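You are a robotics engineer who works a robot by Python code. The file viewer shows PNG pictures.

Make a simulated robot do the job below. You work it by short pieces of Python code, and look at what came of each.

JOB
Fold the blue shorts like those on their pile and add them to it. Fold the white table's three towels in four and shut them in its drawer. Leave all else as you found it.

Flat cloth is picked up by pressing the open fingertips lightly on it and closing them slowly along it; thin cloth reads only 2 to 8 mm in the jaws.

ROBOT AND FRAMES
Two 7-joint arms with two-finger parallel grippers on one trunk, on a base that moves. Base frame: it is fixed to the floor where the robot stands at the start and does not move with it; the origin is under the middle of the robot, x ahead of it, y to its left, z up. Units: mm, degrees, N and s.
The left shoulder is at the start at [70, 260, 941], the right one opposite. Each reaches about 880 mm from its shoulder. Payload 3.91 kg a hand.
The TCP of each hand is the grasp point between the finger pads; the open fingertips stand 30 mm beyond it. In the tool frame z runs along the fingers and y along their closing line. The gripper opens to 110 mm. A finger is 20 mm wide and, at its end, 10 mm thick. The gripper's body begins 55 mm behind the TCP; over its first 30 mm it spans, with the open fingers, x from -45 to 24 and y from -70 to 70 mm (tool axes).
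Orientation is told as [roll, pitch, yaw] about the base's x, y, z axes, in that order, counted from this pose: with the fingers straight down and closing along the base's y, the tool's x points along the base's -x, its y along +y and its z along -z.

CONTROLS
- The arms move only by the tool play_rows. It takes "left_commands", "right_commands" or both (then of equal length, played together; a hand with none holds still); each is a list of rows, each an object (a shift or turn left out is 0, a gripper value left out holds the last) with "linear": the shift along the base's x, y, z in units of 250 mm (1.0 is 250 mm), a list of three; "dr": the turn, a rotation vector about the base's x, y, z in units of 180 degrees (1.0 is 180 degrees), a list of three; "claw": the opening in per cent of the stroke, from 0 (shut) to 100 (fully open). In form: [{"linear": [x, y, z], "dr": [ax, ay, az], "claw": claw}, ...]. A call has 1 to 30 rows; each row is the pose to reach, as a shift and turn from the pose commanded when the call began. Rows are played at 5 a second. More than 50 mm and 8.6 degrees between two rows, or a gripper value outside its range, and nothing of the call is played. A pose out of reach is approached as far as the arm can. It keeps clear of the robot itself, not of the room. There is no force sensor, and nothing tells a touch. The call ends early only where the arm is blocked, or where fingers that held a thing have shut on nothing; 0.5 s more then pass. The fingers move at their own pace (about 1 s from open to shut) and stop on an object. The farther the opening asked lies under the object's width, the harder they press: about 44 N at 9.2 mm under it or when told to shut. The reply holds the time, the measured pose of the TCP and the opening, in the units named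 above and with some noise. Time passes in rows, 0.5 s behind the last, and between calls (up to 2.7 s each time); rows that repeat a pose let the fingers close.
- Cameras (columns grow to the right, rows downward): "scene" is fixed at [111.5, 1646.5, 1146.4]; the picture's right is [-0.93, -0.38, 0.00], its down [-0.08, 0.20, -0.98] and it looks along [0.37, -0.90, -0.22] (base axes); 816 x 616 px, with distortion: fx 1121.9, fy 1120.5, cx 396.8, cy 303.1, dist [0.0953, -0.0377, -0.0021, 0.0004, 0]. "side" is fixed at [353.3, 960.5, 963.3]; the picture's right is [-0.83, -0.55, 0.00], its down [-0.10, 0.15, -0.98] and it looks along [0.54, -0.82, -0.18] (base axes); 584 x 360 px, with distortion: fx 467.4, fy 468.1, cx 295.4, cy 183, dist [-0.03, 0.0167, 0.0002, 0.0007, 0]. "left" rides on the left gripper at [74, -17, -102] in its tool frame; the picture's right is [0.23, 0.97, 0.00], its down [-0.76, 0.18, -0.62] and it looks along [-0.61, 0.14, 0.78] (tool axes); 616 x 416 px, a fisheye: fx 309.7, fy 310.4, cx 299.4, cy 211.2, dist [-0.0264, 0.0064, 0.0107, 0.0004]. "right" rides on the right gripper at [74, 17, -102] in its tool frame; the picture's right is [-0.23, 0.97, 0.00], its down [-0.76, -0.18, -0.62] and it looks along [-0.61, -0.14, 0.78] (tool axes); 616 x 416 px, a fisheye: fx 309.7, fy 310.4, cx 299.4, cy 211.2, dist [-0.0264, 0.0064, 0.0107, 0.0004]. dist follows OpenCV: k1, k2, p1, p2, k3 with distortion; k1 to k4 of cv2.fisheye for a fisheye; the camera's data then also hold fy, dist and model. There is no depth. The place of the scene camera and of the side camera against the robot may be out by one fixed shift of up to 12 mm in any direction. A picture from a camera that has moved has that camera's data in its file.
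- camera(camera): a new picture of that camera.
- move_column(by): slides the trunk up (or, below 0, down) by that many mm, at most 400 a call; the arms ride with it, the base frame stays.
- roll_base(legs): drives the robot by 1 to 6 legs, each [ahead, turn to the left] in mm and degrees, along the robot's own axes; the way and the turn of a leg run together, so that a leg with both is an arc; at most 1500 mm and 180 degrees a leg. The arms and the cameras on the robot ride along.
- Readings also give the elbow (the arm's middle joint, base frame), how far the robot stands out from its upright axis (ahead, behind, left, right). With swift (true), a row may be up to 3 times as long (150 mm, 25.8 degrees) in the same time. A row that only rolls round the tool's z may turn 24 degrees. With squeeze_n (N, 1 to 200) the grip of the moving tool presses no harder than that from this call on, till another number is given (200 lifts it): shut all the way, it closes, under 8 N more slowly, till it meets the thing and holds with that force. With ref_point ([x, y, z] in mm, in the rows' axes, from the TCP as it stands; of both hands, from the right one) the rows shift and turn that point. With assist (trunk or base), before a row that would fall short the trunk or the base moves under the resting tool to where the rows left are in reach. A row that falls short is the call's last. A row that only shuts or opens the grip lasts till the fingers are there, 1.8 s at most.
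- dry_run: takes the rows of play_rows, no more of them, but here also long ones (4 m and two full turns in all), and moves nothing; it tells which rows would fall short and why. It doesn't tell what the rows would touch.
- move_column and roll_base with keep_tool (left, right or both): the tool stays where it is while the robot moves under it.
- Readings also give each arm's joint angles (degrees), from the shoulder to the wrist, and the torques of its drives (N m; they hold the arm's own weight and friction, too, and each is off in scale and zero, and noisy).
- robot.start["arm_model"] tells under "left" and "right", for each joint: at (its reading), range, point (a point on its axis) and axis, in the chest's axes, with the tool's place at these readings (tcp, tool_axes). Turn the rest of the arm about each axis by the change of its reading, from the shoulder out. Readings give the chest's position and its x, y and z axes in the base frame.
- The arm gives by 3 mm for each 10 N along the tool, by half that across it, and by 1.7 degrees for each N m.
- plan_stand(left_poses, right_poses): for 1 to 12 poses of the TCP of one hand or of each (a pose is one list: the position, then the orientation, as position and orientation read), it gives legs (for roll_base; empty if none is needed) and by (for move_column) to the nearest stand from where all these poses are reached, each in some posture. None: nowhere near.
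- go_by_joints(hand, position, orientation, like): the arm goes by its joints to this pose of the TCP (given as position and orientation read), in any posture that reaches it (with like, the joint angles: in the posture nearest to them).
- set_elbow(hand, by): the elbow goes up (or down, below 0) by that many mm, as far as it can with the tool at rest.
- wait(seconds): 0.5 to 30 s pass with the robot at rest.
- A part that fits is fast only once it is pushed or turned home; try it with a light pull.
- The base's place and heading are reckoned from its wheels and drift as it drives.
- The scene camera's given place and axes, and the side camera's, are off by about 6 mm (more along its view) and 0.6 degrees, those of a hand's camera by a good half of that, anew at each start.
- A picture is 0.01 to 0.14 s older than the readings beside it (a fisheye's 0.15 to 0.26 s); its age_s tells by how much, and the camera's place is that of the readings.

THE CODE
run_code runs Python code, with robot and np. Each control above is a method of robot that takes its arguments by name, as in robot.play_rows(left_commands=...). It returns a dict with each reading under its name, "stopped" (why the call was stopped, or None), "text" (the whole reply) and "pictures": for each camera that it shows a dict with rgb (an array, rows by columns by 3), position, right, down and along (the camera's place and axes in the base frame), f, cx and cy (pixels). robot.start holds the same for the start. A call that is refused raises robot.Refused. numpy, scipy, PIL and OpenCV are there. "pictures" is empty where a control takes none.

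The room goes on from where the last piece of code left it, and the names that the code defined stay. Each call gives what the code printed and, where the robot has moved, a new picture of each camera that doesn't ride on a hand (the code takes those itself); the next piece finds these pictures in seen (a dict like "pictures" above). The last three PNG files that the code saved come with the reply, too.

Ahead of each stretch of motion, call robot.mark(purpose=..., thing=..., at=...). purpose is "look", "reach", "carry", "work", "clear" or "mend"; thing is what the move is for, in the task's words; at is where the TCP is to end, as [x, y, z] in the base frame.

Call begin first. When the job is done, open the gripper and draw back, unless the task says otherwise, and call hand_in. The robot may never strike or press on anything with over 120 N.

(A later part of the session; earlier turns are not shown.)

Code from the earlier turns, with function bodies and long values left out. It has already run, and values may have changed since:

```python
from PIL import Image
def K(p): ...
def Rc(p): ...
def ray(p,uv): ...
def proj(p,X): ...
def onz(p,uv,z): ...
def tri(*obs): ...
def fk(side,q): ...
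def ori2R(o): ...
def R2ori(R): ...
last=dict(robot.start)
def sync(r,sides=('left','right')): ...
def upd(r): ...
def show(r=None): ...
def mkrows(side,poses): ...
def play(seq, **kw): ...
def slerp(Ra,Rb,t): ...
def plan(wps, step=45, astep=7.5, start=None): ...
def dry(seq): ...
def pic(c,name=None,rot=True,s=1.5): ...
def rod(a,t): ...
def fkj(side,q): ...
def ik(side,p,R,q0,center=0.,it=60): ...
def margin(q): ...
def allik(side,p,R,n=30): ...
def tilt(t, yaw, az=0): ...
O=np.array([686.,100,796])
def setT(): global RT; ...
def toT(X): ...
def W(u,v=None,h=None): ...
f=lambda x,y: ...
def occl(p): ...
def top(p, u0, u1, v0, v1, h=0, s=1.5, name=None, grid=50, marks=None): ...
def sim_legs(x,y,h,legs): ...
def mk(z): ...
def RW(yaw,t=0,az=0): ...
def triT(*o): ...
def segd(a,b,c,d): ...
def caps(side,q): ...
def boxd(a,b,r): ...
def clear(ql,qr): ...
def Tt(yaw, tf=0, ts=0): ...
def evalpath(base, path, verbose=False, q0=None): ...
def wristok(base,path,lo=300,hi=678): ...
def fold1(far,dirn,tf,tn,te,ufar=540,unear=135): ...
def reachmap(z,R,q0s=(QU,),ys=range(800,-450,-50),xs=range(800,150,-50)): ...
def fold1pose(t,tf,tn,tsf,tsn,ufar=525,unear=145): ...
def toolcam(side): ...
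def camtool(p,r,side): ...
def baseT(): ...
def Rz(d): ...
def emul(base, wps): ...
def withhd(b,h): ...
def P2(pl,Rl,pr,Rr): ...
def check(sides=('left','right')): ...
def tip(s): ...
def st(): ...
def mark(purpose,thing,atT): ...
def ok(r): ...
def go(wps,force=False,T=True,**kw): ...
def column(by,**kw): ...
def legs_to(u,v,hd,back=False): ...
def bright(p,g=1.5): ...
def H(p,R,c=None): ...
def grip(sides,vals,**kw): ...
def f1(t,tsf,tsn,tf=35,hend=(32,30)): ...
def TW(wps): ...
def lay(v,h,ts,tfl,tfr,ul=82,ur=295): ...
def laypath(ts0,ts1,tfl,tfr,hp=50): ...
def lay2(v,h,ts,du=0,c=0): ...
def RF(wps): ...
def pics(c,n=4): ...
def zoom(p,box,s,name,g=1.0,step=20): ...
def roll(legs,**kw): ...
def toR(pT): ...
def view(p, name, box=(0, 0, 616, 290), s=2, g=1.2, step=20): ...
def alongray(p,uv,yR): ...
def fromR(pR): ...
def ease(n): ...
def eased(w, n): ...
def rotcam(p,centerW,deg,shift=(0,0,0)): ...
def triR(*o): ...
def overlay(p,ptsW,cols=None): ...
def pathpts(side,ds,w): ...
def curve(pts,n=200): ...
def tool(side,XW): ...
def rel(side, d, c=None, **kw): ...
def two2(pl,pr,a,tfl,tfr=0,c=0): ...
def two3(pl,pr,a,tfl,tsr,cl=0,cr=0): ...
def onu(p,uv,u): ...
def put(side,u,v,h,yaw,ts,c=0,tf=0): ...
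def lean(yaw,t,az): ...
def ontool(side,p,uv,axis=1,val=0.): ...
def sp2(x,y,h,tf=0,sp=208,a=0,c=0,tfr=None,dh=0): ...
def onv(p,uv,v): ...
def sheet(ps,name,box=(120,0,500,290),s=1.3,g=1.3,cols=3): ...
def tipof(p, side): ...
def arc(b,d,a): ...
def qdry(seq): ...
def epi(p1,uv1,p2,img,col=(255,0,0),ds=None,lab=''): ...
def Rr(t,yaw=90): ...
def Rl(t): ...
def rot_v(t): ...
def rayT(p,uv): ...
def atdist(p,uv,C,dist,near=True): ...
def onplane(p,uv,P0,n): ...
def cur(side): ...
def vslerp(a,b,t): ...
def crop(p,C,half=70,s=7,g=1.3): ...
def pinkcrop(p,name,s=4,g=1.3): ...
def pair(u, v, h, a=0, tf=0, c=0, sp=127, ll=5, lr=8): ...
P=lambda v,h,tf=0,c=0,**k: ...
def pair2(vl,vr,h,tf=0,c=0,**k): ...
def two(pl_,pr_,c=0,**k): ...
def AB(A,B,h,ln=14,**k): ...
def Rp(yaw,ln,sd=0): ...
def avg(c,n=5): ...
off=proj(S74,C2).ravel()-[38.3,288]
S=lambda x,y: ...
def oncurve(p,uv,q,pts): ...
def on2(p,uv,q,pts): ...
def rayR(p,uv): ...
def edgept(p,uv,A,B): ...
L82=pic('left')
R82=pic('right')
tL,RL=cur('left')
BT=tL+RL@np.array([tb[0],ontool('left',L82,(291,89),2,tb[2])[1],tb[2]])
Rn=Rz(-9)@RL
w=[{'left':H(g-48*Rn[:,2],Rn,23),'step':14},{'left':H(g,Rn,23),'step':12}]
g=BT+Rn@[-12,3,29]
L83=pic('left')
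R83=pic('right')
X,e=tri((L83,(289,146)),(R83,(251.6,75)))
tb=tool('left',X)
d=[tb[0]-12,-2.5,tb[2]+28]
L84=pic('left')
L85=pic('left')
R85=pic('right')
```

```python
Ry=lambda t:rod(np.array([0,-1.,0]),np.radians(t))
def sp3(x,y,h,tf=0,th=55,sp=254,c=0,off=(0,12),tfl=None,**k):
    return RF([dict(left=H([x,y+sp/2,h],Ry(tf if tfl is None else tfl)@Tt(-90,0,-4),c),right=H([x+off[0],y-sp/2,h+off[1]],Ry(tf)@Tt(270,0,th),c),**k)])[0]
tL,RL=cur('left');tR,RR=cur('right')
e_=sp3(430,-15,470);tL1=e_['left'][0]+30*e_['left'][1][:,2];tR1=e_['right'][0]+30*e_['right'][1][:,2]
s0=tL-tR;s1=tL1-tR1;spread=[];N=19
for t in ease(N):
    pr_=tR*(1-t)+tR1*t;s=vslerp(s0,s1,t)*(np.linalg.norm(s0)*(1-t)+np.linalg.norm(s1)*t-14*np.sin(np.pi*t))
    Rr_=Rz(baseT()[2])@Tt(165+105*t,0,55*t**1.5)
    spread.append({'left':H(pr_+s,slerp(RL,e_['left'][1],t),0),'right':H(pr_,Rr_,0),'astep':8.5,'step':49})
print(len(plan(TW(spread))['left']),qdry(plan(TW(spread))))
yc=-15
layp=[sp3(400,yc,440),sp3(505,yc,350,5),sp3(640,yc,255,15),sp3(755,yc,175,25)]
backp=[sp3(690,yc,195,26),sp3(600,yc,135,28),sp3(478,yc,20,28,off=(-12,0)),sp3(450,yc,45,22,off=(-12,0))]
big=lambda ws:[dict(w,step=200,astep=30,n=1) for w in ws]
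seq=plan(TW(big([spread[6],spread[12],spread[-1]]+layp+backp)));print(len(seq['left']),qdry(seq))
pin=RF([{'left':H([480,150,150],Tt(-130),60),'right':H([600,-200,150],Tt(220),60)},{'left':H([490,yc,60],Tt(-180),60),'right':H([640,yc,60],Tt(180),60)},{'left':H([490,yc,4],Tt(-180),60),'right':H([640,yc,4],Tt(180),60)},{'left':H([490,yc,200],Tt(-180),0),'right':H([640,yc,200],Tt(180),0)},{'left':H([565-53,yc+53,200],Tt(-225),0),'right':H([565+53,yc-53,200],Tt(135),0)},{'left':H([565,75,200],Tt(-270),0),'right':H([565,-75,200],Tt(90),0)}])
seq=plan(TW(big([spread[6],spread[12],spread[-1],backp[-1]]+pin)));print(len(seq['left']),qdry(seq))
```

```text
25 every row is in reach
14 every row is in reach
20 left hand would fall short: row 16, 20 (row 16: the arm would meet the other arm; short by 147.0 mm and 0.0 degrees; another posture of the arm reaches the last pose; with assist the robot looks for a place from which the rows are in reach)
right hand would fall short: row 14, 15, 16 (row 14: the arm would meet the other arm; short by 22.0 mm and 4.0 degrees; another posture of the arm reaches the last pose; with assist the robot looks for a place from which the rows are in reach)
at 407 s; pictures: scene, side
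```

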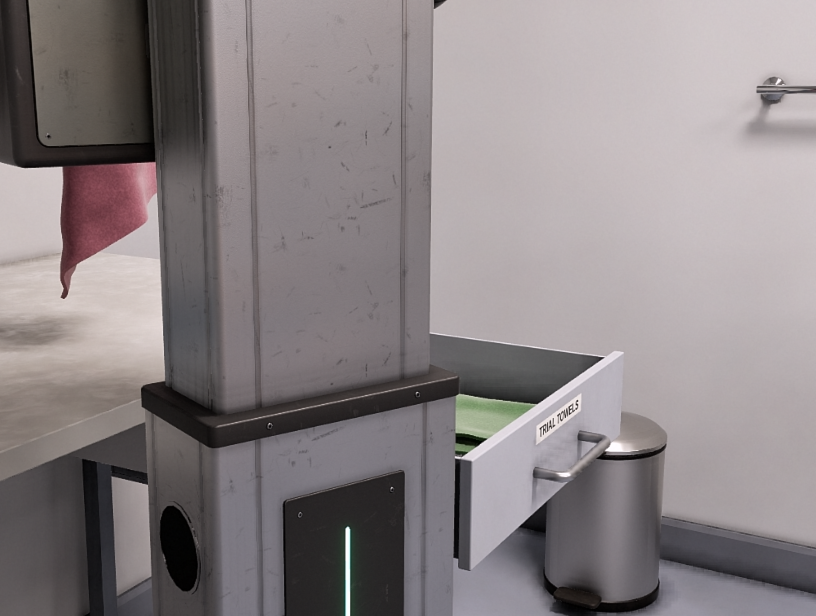

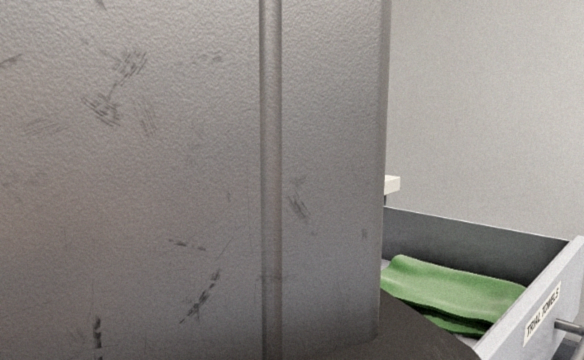

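```python
def sp4(s,h,a,c0,tf=0,th=55,sp=254,c=0,off=(0,12),lat=0,tfl=None,**k):
    # s: distance along the laying line from c0 (robot frame), a: its azimuth
    R=Rz(a);o=np.r_[c0,0]
    return RF([dict(left=H(o+R@[s,lat+sp/2,h],R@Ry(tf if tfl is None else tfl)@Tt(-90,0,-4),c),right=H(o+R@[s+off[0],lat-sp/2,h+off[1]],R@Ry(tf)@Tt(270,0,th),c),**k)])[0]
def pairR(ctr,h,b,sp=150,ln=8,lf=0,c=0,inw=True):
    R=Rz(b);o=np.r_[ctr,h]
    return RF([{'left':H(o-R@[sp/2,0,0],R@Ry(ln)@Tt(-180 if inw else 0),c),'right':H(o+R@[sp/2,0,0],R@Ry(-lf)@Tt(180),c)}])[0]
for a,c0 in ((-20,(575,0)),(-28,(575,0)),(-35,(570,0)),(-28,(585,30))):
    lp=[sp4(-165,440,a,c0),sp4(-60,350,a,c0,5),sp4(75,255,a,c0,15),sp4(190,175,a,c0,25),sp4(125,195,a,c0,26),sp4(35,135,a,c0,28),sp4(-87,20,a,c0,28,off=(-12,0)),sp4(-115,45,a,c0,22,off=(-12,0))]
    seq=plan(TW(big([spread[6],spread[12],spread[-1]]+lp)));print(a,c0,len(seq['left']),qdry(seq)[:230])
    for inw in (True,False):
      for ln in (6,14):
        pp=[pairR(c0,130,a-15,240,ln,c=60,inw=inw),pairR(c0,60,a,150,ln,c=60,inw=inw),pairR(c0,4,a,150,ln,c=60,inw=inw),pairR(c0,200,a,150,ln,inw=inw),pairR(c0,200,(a-90)/2,150,ln,inw=inw),pairR((565,0),200,-90,150,ln,inw=inw)]
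        seq=plan(TW(big([spread[6],spread[12],spread[-1],lp[-1]]+pp)));print('   ',inw,ln,len(seq['left']),qdry(seq)[:130].replace('\n',' '))
```

```text
-20 (575, 0) 14 every row is in reach
    True 6 21 left hand would fall short: row 21 (row 21: joint 5, 7 at its end (1 is at the shoulder); short by 3.0 mm and 86.0 degrees; anothe
    True 14 21 left hand would fall short: row 21 (row 21: joint 5, 7 at its end (1 is at the shoulder); short by 4.0 mm and 83.0 degrees; anothe
    False 6 21 every row is in reach
    False 14 21 every row is in reach
-28 (575, 0) 14 left hand would fall short: row 10 (row 10: joint 3 at its end (1 is at the shoulder); short by 9.0 mm and 1.0 degrees; another posture of the arm reaches the last pose; with assist the robot looks for a place from which the rows 
    True 6 21 left hand would fall short: row 20, 21 (row 20: joint 5, 7 at its end (1 is at the shoulder); short by 3.0 mm and 97.0 degrees; an
    True 14 21 left hand would fall short: row 20, 21 (row 20: joint 5, 7 at its end (1 is at the shoulder); short by 4.0 mm and 93.0 degrees; an
    False 6 21 every row is in reach
    False 14 21 every row is in reach
-35 (570, 0) 15 left hand would fall short: row 11 (row 11: joint 3 at its end (1 is at the shoulder); short by 22.0 mm and 1.0 degrees; another posture of the arm reaches the last pose; with assist the robot looks for a place from which the rows
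    True 6 19 left hand would fall short: row 19 (row 19: joint 5, 7 at its end (1 is at the shoulder); short by 7.0 mm and 87.0 degrees; anothe
    True 14 19 left hand would fall short: row 19 (row 19: joint 5, 7 at its end (1 is at the shoulder); short by 7.0 mm and 85.0 degrees; anothe
    False 6 19 right hand would fall short: row 8, 9, 10, 14, 17, 18, 19 (row 8: joint 4 at its end (1 is at the shoulder); short by 95.0 mm and 
    False 14 19 right hand would fall short: row 8, 9, 10, 14, 17, 18, 19 (row 8: joint 4 at its end (1 is at the shoulder); short by 95.0 mm and 
-28 (585, 30) 14 left hand would fall short: row 10 (row 10: joint 3 at its end (1 is at the shoulder); short by 12.0 mm and 1.0 degrees; another posture of the arm reaches the last pose; with assist the robot looks for a place from which the rows
    True 6 21 left hand would fall short: row 20, 21 (row 20: joint 5, 7 at its end (1 is at the shoulder); short by 3.0 mm and 95.0 degrees; an
    True 14 21 left hand would fall short: row 20, 21 (row 20: joint 5, 7 at its end (1 is at the shoulder); short by 4.0 mm and 91.0 degrees; an
    False 6 21 right hand would fall short: row 16 (row 16: joint 2, 3 at its end (1 is at the shoulder); short by 47.0 mm and 0.0 degrees; anoth
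    False 14 21 right hand would fall short: row 16 (row 16: joint 2, 3 at its end (1 is at the shoulder); short by 47.0 mm and 0.0 degrees; anoth
at 407 s; pictures: scene, side
```

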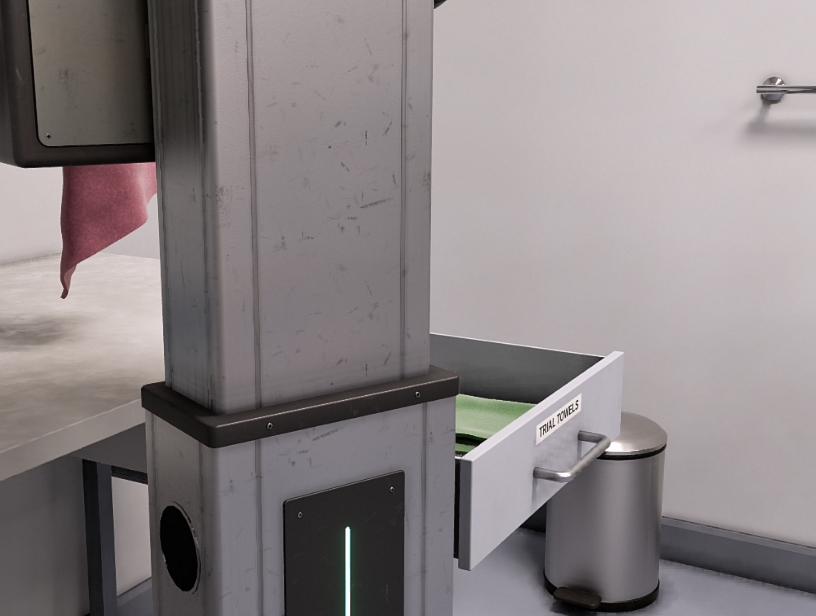

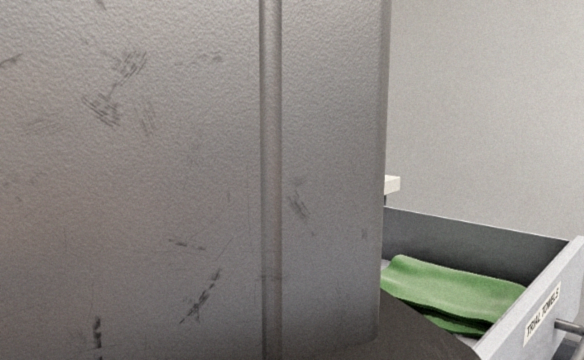

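```python
aL=-22;c0=(572,0)
e_=sp4(-150,470,aL,c0,sp=252);tL1=e_['left'][0]+30*e_['left'][1][:,2];tR1=e_['right'][0]+30*e_['right'][1][:,2]
s1=tL1-tR1;spread=[];N=19
for t in ease(N):
    pr_=tR*(1-t)+tR1*t;s=vslerp(s0,s1,t)*(np.linalg.norm(s0)*(1-t)+np.linalg.norm(s1)*t-14*np.sin(np.pi*t))
    Rr_=Rz(baseT()[2])@Rz(aL*t)@Tt(165+105*t,0,55*t**1.5)
    spread.append({'left':H(pr_+s,slerp(RL,e_['left'][1],t),0),'right':H(pr_,Rr_,0),'astep':8.5,'step':49})
mark('work','pink towel',(tL1+tR1)/2+[0,0,25])
r=go(spread);st()
```

```text
19 rows; every row is in reach
t 411.7 baseT [-196.1  732.1  -25.6  448.2] stopped None
  left tip [311.4 681.  469.6] w 2.4 q [ 148.   18. -123.   96.  -70.   54.   50.] tq [19.96, -0.39, 6.31, -5.24, 0.21, -0.11, -0.25]
  right tip [126.8 510.2 481.7] w 2.5 q [ 141.   47. -104.  141.  -31.    6.  -43.] tq [13.21, -3.82, 6.76, -9.3, 1.23, -0.48, 0.09]
at 412 s; pictures: scene, side
```

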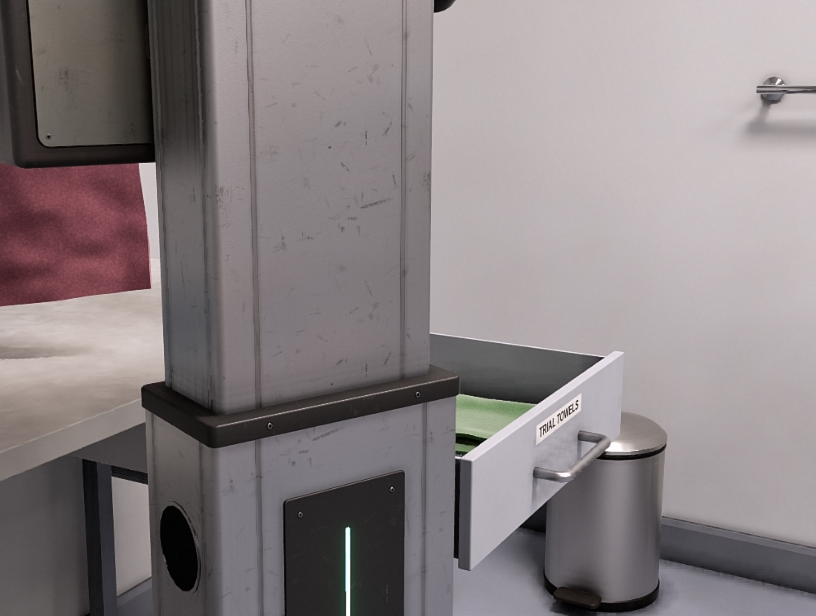

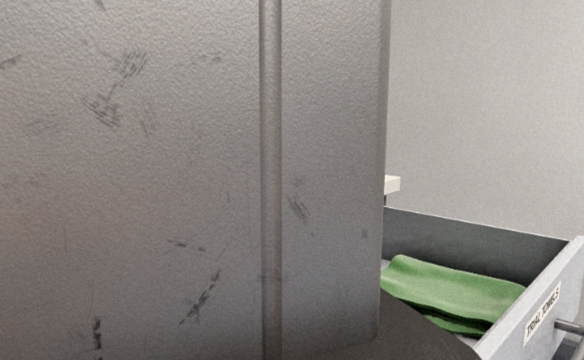

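```python
L86=pic('left');R86=pic('right');view(L86,'a.png',(100,0,500,290),2.5,1.2);view(R86,'b.png',(100,0,500,290),2.5,1.1);Image.fromarray(pic('scene')['rgb'][100:400,0:300]).resize((900,900)).save('c.png')
```

```text
at 414 s; pictures: a.png, b.png, c.png
```

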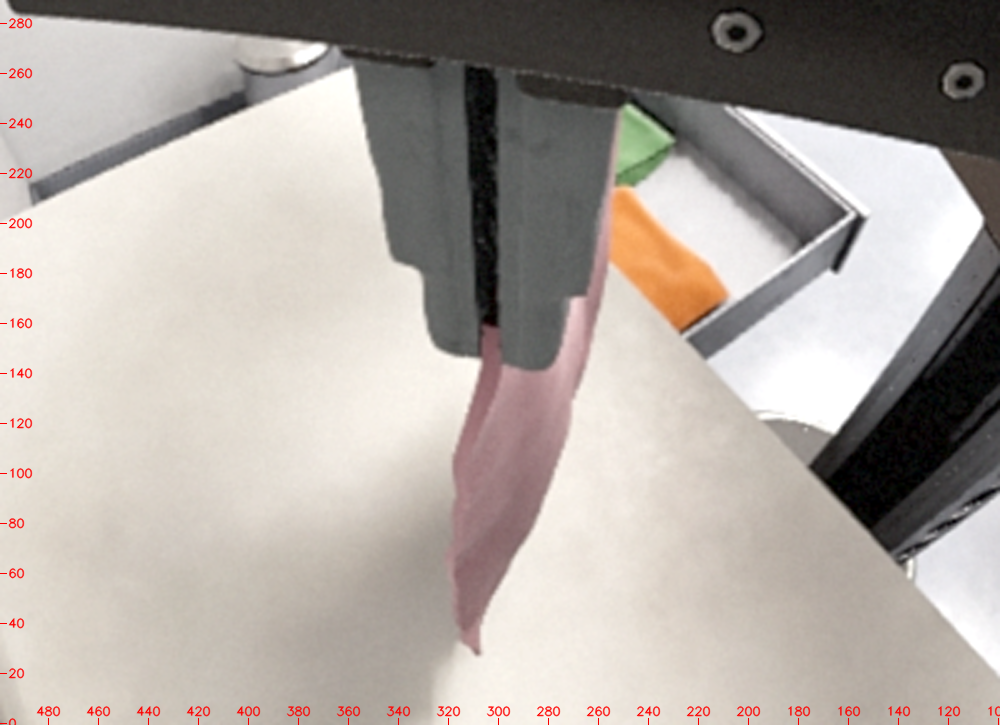

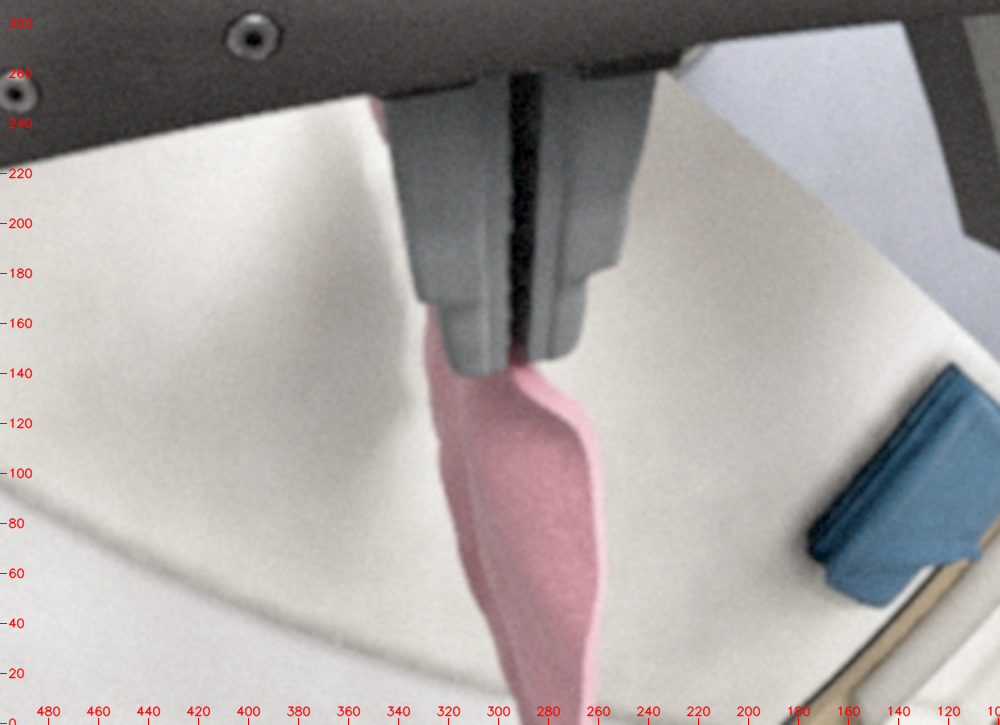

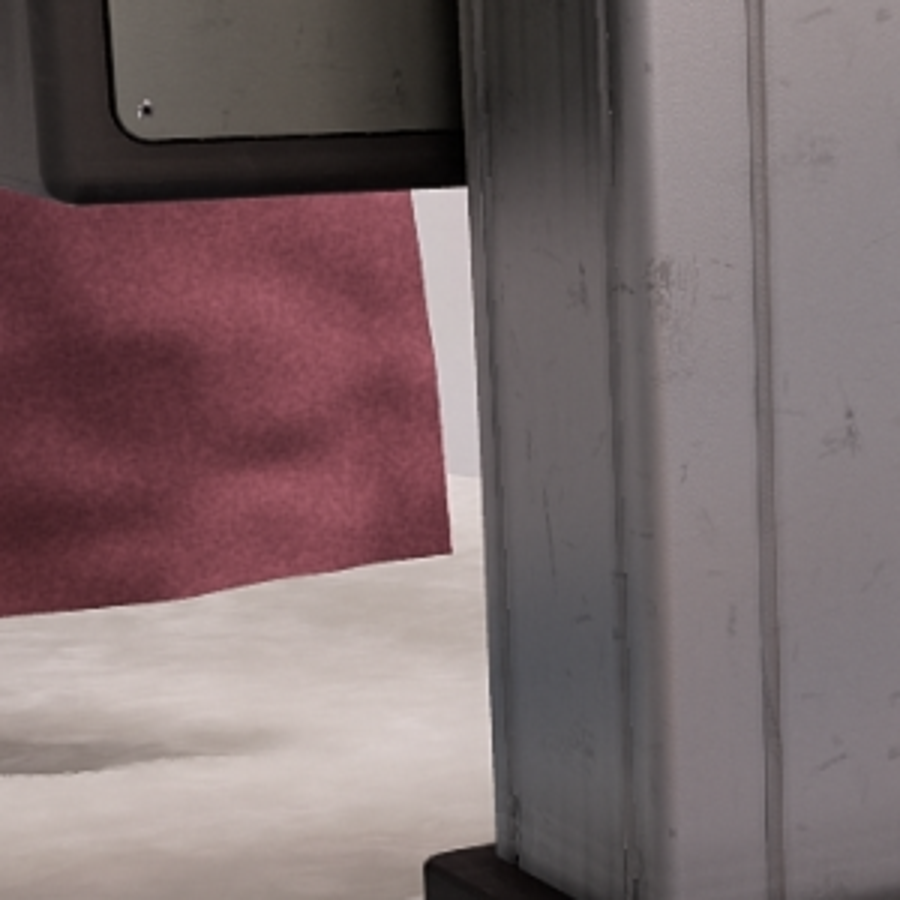

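```python
S86=pic('scene');tl_,tr_=np.array(tip('left')),np.array(tip('right'))
ax=(tl_-tr_)*[1,1,0];ax/=np.linalg.norm(ax);nrm=np.cross(ax,[0,0,1])
im=S86['rgb'].astype(int);m=(im[...,0]>im[...,1]+25)
pts=[(x,np.max(np.nonzero(m[150:330,x])[0])+150.5) for x in (2,30,60,90,120,145)]+[(np.max(np.nonzero(m[y,:155])[0])+.5,y) for y in (170,210,250,280)]
for q in pts:
    X=onplane(S86,(q[0]+off[0],q[1]+off[1]),tr_,nrm);print(q,round((X-tr_)@ax),round(X[2]))
```

```text
(2, np.float64(305.5)) 121 64
(30, np.float64(302.5)) 91 66
(60, np.float64(299.5)) 58 68
(90, np.float64(293.5)) 25 74
(120, np.float64(288.5)) -9 78
(145, np.float64(284.5)) -37 82
(np.float64(137.5), 170) -35 214
(np.float64(143.5), 210) -39 168
(np.float64(148.5), 250) -43 122
(np.float64(150.5), 280) -43 87
at 414 s; pictures: none, as the robot has not moved
```

```python
K=dict(sp=253,off=(0,-8))
layp=[sp4(-165,430,aL,c0,step=28,**K),sp4(-60,350,aL,c0,5,step=28,**K),sp4(75,255,aL,c0,15,step=28,**K),sp4(190,175,aL,c0,25,step=28,sp=253,off=(-4,-7))]
mark('work','pink towel',fromR([748,-71,200]))
r=go(layp);st()
L87=pic('left');R87=pic('right')
def toS(X):  # table frame -> laying frame (s along, lat to the left, h)
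    return (toR(X)-np.r_[c0,0])@Rz(aL) if np.ndim(X)==1 else np.array([toS(x) for x in X])
def fromS(p): return fromR(np.r_[c0,0]+Rz(aL)@np.array(p,float))
oS=fromS([0,0,0]);RS=Rz(baseT()[2]+aL)
def topS(p,s0,s1,l0,l1,h=0,s=2,name='a.png',grid=50):
    # reuse top() with a virtual camera expressed in the laying frame
    q=dict(p);q['position']=W((toT(p['position'])-oS)@RS)
    for k in('right','down','along'): q[k]=RT@RS.T@RT.T@np.array(p[k])
    return top(q,s0,s1,l0,l1,h,s,name,grid)
topS(L87,-200,250,-220,220,4,2,'a.png');topS(R87,-200,250,-220,220,4,2,'b.png');sheet([L87,R87],'c.png',(0,0,616,300),1.2,1.1,2)
```

```text
19 rows; right hand would fall short: row 2, 3, 4 (row 2: joint 4 at its end (1 is at the shoulder); short by 17.0 mm and 0.0 degrees; another posture of the arm reaches the last pose; with assist the robot looks for a place from which the rows are in reach)
Traceback (most recent call last):
  File "code191", line 4, in <module>
    r=go(layp);st()
  File "code28", line 17, in go
    if not ok(r) and not force: raise RuntimeError('not in reach')
                                ^^^^^^^^^^^^^^^^^^^^^^^^^^^^^^^^^^
RuntimeError: not in reach
at 414 s; pictures: scene, side
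```

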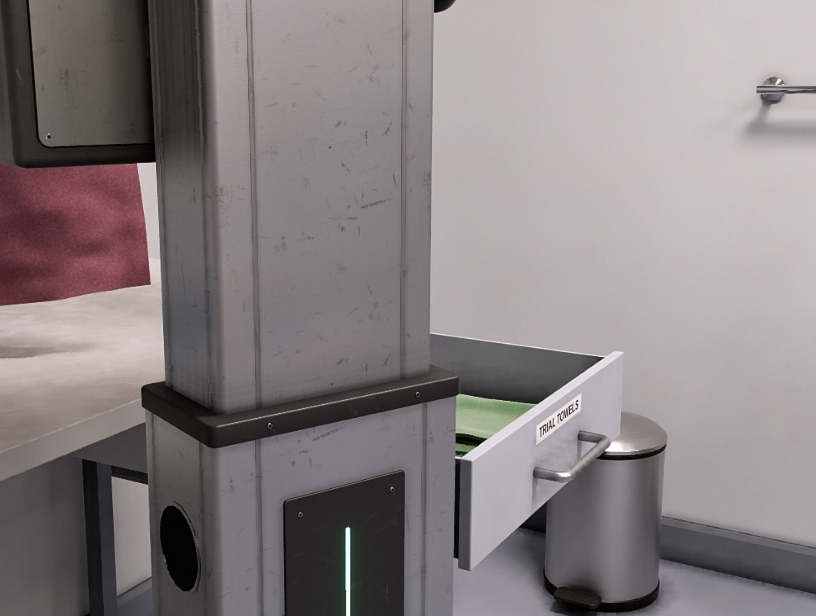

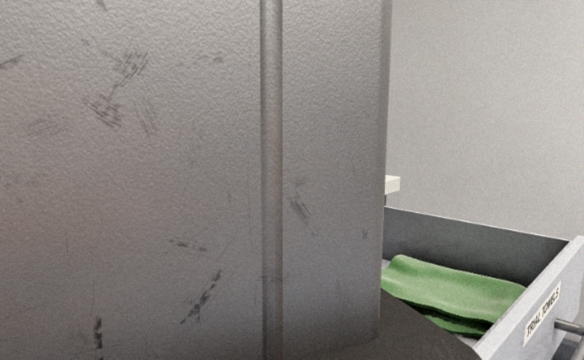

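```python
layp=[sp4(-132,425,aL,c0,step=28,**K),sp4(-45,350,aL,c0,5,step=28,**K),sp4(80,255,aL,c0,15,step=28,**K),sp4(190,175,aL,c0,25,step=28,sp=253,off=(-4,-7))]
def toS(X):
    return (toR(X)-np.r_[c0,0])@Rz(aL) if np.ndim(X)==1 else np.array([toS(x) for x in X])
def fromS(p): return fromR(np.r_[c0,0]+Rz(aL)@np.array(p,float))
oS=fromS([0,0,0]);RS=Rz(baseT()[2]+aL)
def topS(p,s0,s1,l0,l1,h=0,s=2,name='a.png',grid=50):
    q=dict(p);q['position']=W((toT(p['position'])-oS)@RS)
    for k in('right','down','along'): q[k]=RT@RS.T@RT.T@np.array(p[k])
    return top(q,s0,s1,l0,l1,h,s,name,grid)
r=go(layp);st()
L87=pic('left');R87=pic('right')
topS(L87,-200,250,-220,220,4,2,'a.png');topS(R87,-200,250,-220,220,4,2,'b.png');sheet([L87,R87],'c.png',(0,0,616,300),1.2,1.1,2)
```

```text
19 rows; every row is in reach
t 419.3 baseT [-196.3  732.2  -25.6  445.4] stopped None
  left tip [541.5 430.1 174.5] w 2.4 q [  95.  -10. -138.   24.  -39.   37.   39.] tq [35.82, 1.37, 3.44, -5.1, 0.89, -0.51, -0.22]
  right tip [352.3 261.4 166.7] w 2.5 q [  91.   43. -120.   88.   -2.    7. -122.] tq [23.72, 1.31, 9.31, -3.86, 1.82, -0.06, 0.08]
at 420 s; pictures: scene, side, a.png, b.png, c.png
```

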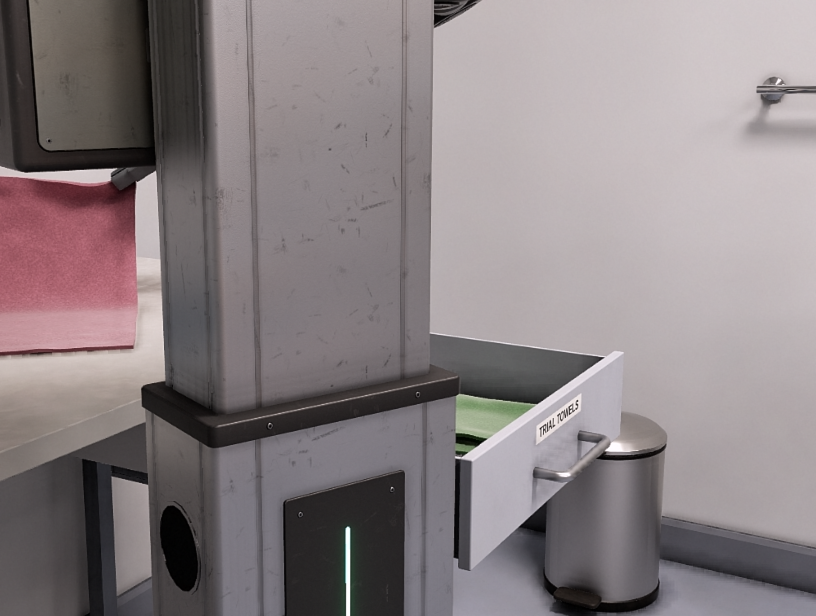

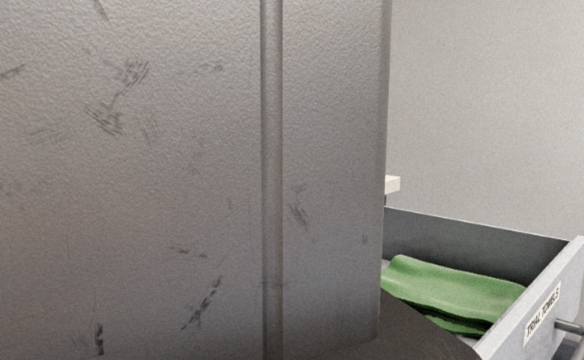

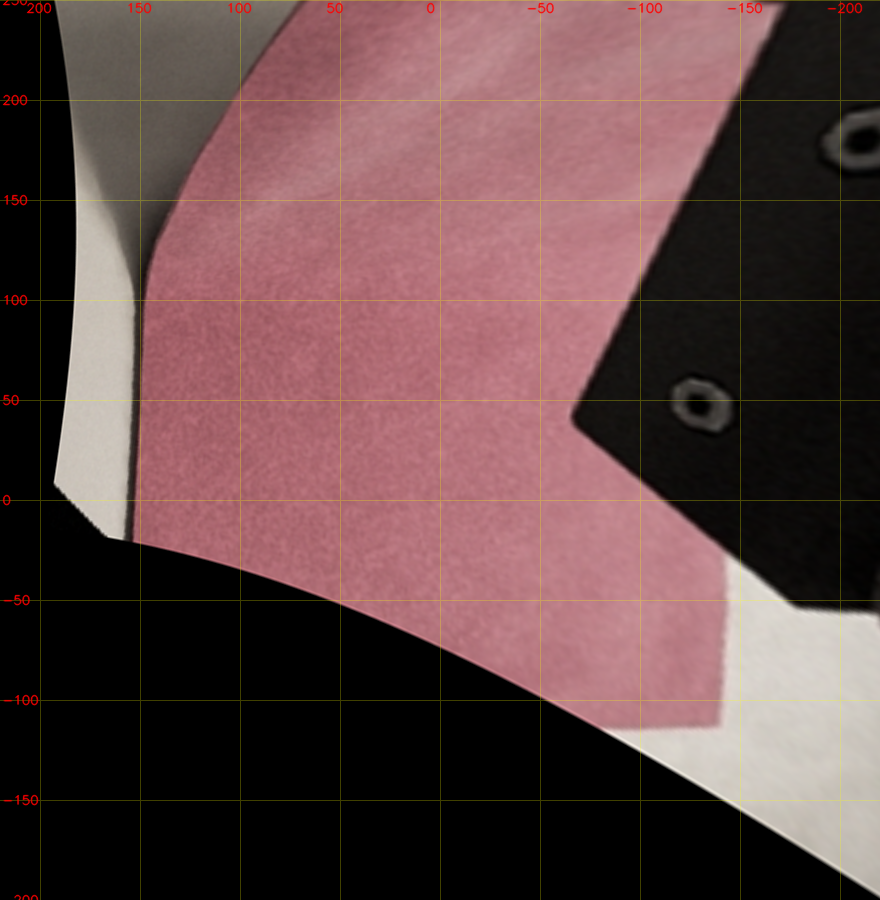

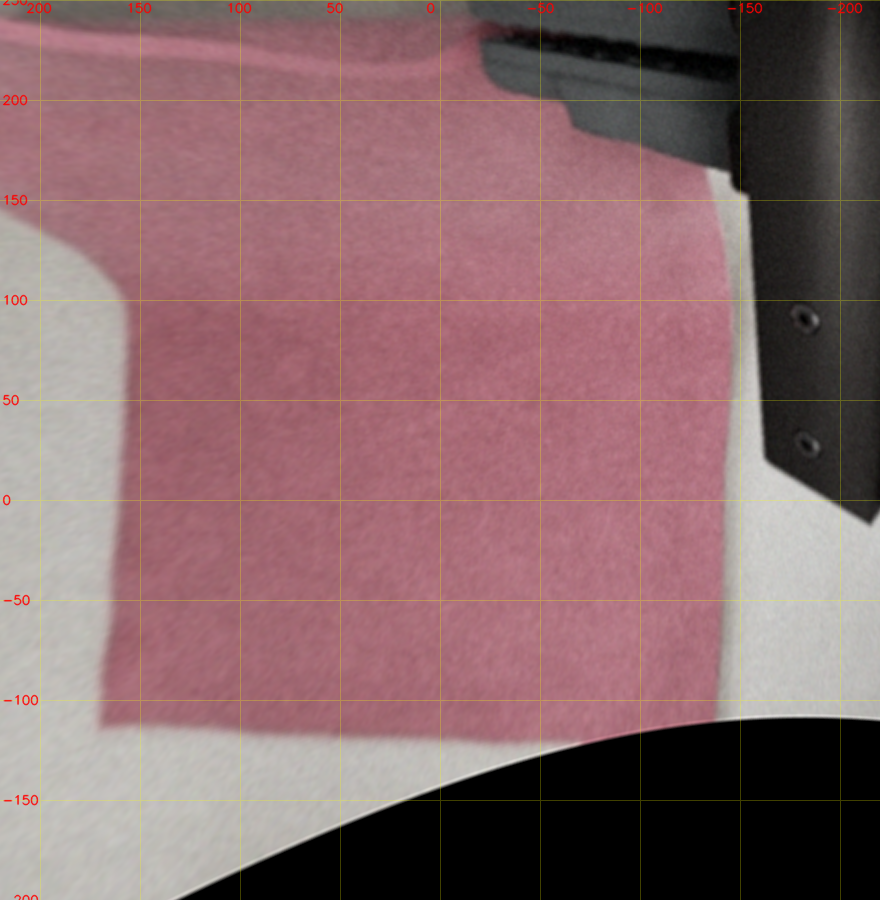

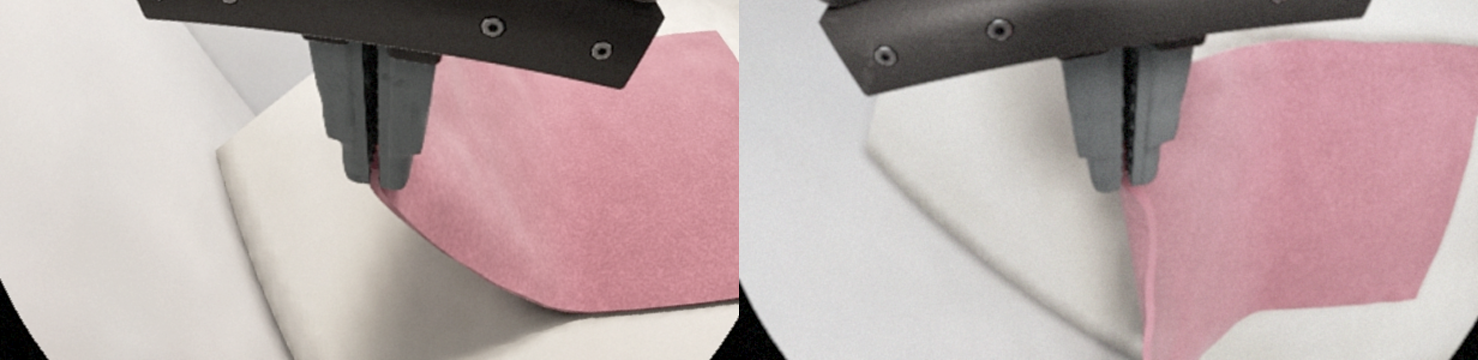

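```python
backp=[sp4(130,188,aL,c0,26,sp=255,off=(-5,-6),lat=2,step=28),sp4(40,135,aL,c0,28,sp=258,off=(-8,-3),lat=8,step=26),sp4(-62,55,aL,c0,28,sp=259,off=(-11,0),lat=14,step=22)]
print(qdry(plan(TW(big(backp+[sp4(-97,19,aL,c0,28,sp=259,off=(-13,2),lat=16),sp4(-125,45,aL,c0,20,sp=270,off=(-13,2),lat=16)])))))
mark('work','pink towel',fromS([-97,16,45]))
r=go(backp);st()
L88=pic('left');R88=pic('right');S88=pic('scene')
view(L88,'a.png',(100,20,460,240),2.8,1.2,step=10);topS(R88,-160,140,-180,200,5,2.6,'b.png',20);zoom(S88,(0,230,170,380),6,'c.png',1.3,step=10)
```

```text
every row is in reach
14 rows; every row is in reach
t 423.5 baseT [-196.1  731.9  -25.6  449.1] stopped None
  left tip [383.3 628.2  55.8] w 2.4 q [  92.   30. -122.  107.  -37.  -26.   45.] tq [27.21, 0.94, 8.43, 0.24, 0.75, -0.68, -0.24]
  right tip [185.9 460.4  54.1] w 2.5 q [  65.   42. -124.  122.   26.  -35. -155.] tq [16.89, 4.88, 6.5, 1.16, 1.24, 0.49, 0.09]
at 423 s; pictures: scene, side, a.png, b.png, c.png
```

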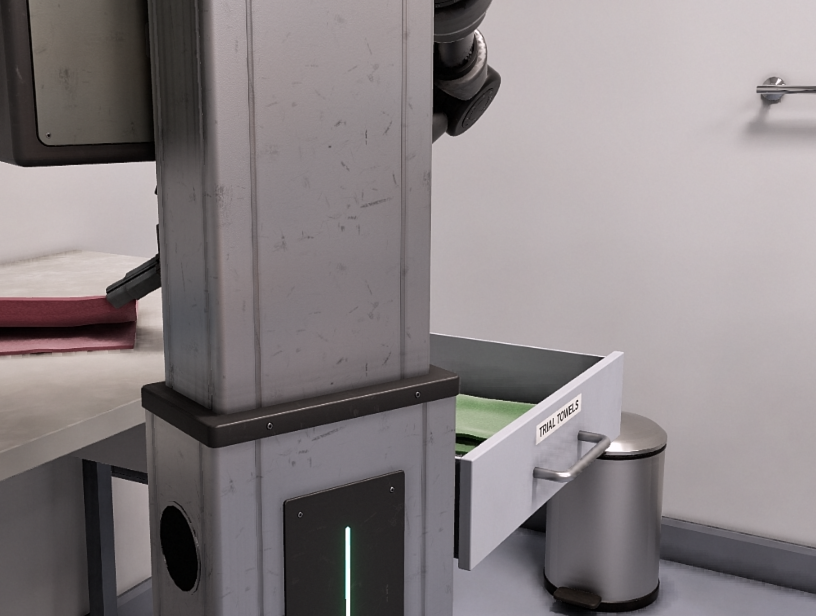

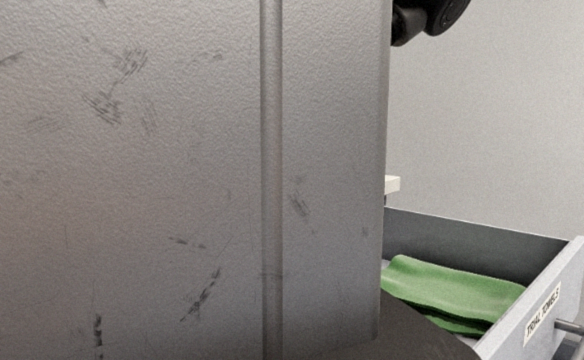

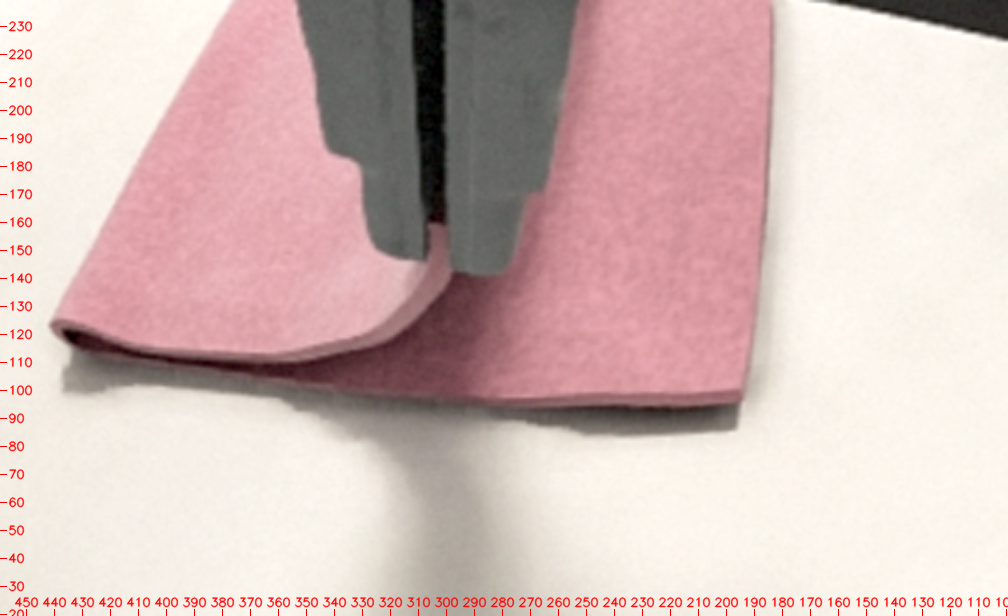

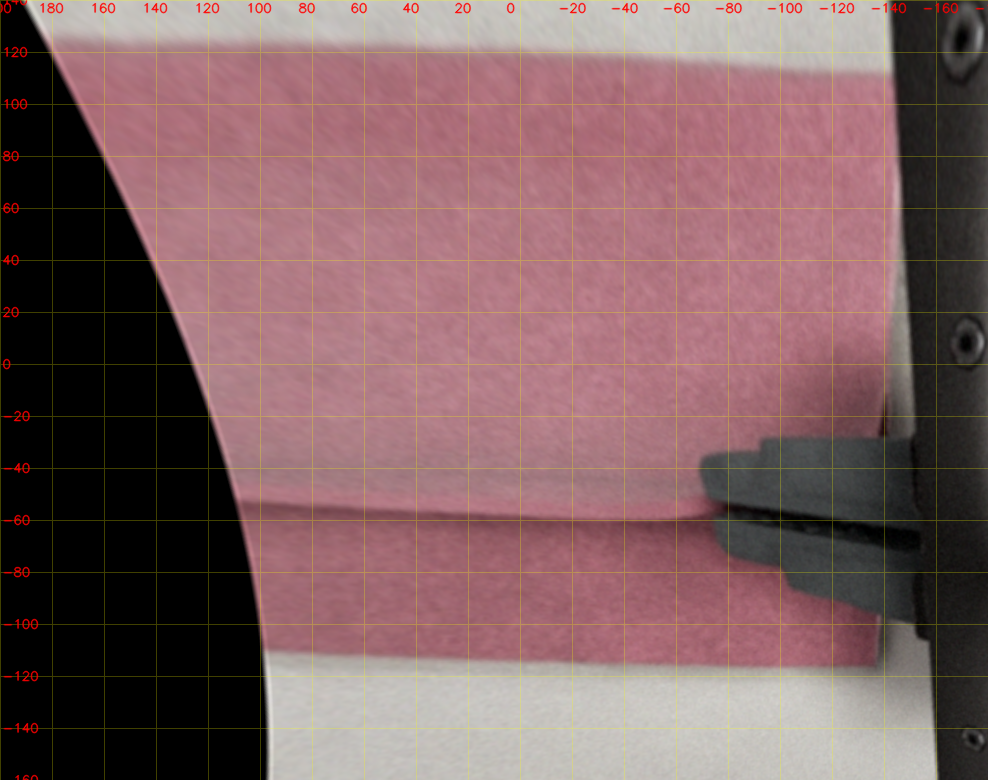

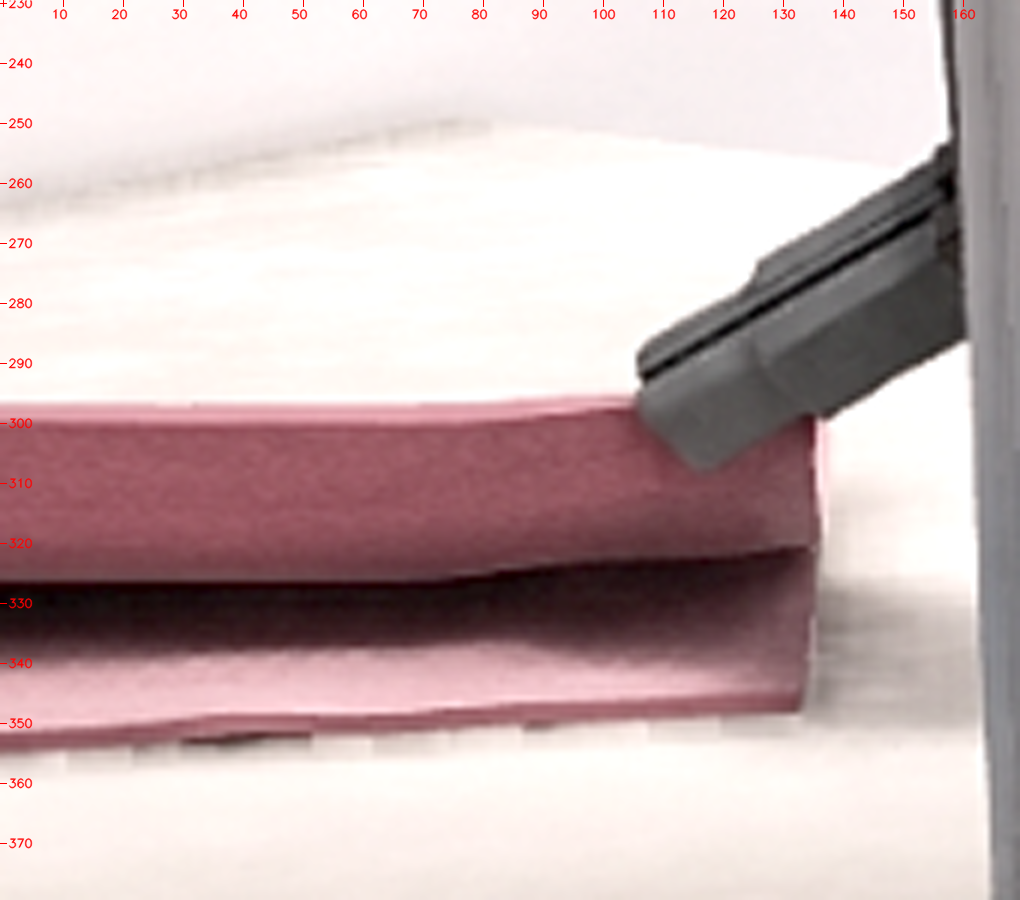

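```python
print(toS(toT(onz(L88,[[195,98],[280,96],[436,115]],O[2]+3))).round(),toS(tip('left')).round(),toS(tip('right')).round())
px=[[440,123],[425,118],[400,113],[360,112],[335,117],[318,126],[305,140],[303,159]]
def onlat(p,uv,l):
    o,d=rayT(p,uv);o=toS(o);d=d@RS;return o+d*(l-o[1])/d[1]
ls=np.linspace(150,157,len(px))
P_=np.array([onlat(L88,q,l) for q,l in zip(px,ls)]);print(P_.round(),np.cumsum(np.linalg.norm(np.diff(P_,axis=0),axis=1)).round())
print(ontool('left',L88,(303,159),0,13).round(),toS(toT(onz(R88,[[0,0]],O[2]))).round())
```

```text
[[-105.  156.    3.]
 [ -53.  156.    3.]
 [ 110.  149.    3.]] [-63. 143.  56.] [ -72. -115.   54.]
[[ 94. 150.  20.]
 [ 76. 151.  15.]
 [ 47. 152.  12.]
 [  1. 153.  17.]
 [-27. 154.  27.]
 [-46. 155.  39.]
 [-62. 156.  53.]
 [-72. 157.  69.]] [ 18.  48.  94. 123. 147. 168. 187.]
[ 13.  -2. -18.] [-383.  149.    0.]
at 423 s; pictures: none, as the robot has not moved
```

```python
def pairS(sc,lc,h,b=0,sp=140,ln=6,lf=0,c=0,**k):
    R=RS@Rz(b);o=fromS([sc,lc,h])
    return dict(left=H(o-R@[sp/2,0,0],R@Ry(ln)@Tt(0),c),right=H(o+R@[sp/2,0,0],R@Ry(-lf)@Tt(180),c),**k)
Kl=dict(sp=259,lat=13.5)
land=[sp4(-80,30,aL,c0,29,off=(-17,1),step=16,**Kl),sp4(-89,17,aL,c0,29,off=(-19,3),step=10,**Kl)]
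rl=[sp4(-90,19,aL,c0,29,off=(-19,4),c=14,n=2,**Kl),sp4(-90,20,aL,c0,29,off=(-19,4),c=14,n=1,**Kl)]
o1={'left':H(fromS([-116,146,42]),RS@Ry(26)@Tt(-90,0,-4),18),'right':H(fromS([-119,-146,44]),RS@Ry(24)@Tt(270,0,52),18),'step':14}
o2={'left':H(fromS([-125,130,105]),RS@Ry(12)@Tt(-62),45),'right':H(fromS([-30,-135,120]),RS@Ry(8)@Tt(235,0,25),45),'step':35}
pre=pairS(0,8,100,2,170,c=64,step=35)
seq=plan(TW(big(land+[o1,o2,pre,pairS(-5,8,4,2,140,c=64),pairS(-5,8,200,2,140)])));print(len(seq['left']),qdry(seq))
```

```text
10 every row is in reach
at 423 s; pictures: scene, side
```

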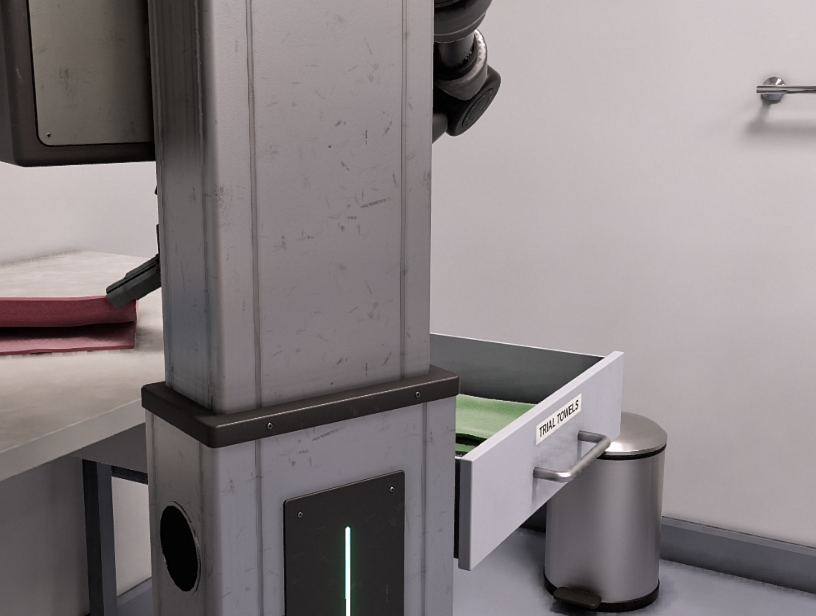

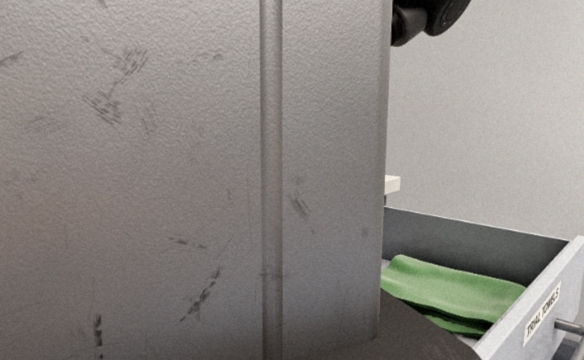

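```python
mark('work','pink towel',fromS([-110,13,42]))
r=go(land);st()
L89=pic('left');R89=pic('right');S89=pic('scene')
view(L89,'a.png',(200,60,500,260),3.3,1.2,step=10);topS(R89,-160,140,-180,100,8,3,'b.png',20);zoom(S89,(0,270,170,380),6,'c.png',1.3,step=10)
```

```text
5 rows; every row is in reach
t 424.8 baseT [-196.1  732.2  -25.6  449.1] stopped None
  left tip [365.1 648.1  17.7] w 2.4 q [  86.   33. -124.  109.  -32.  -32.   40.] tq [25.07, 2.15, 7.81, 0.95, 1.0, -0.71, -0.31]
  right tip [162.1 485.9  20.2] w 2.5 q [  56.   40. -123.  120.   34.  -35. -165.] tq [13.89, 5.57, 4.83, 1.56, 0.86, 0.46, 0.09]
at 425 s; pictures: scene, side, a.png, b.png, c.png
```

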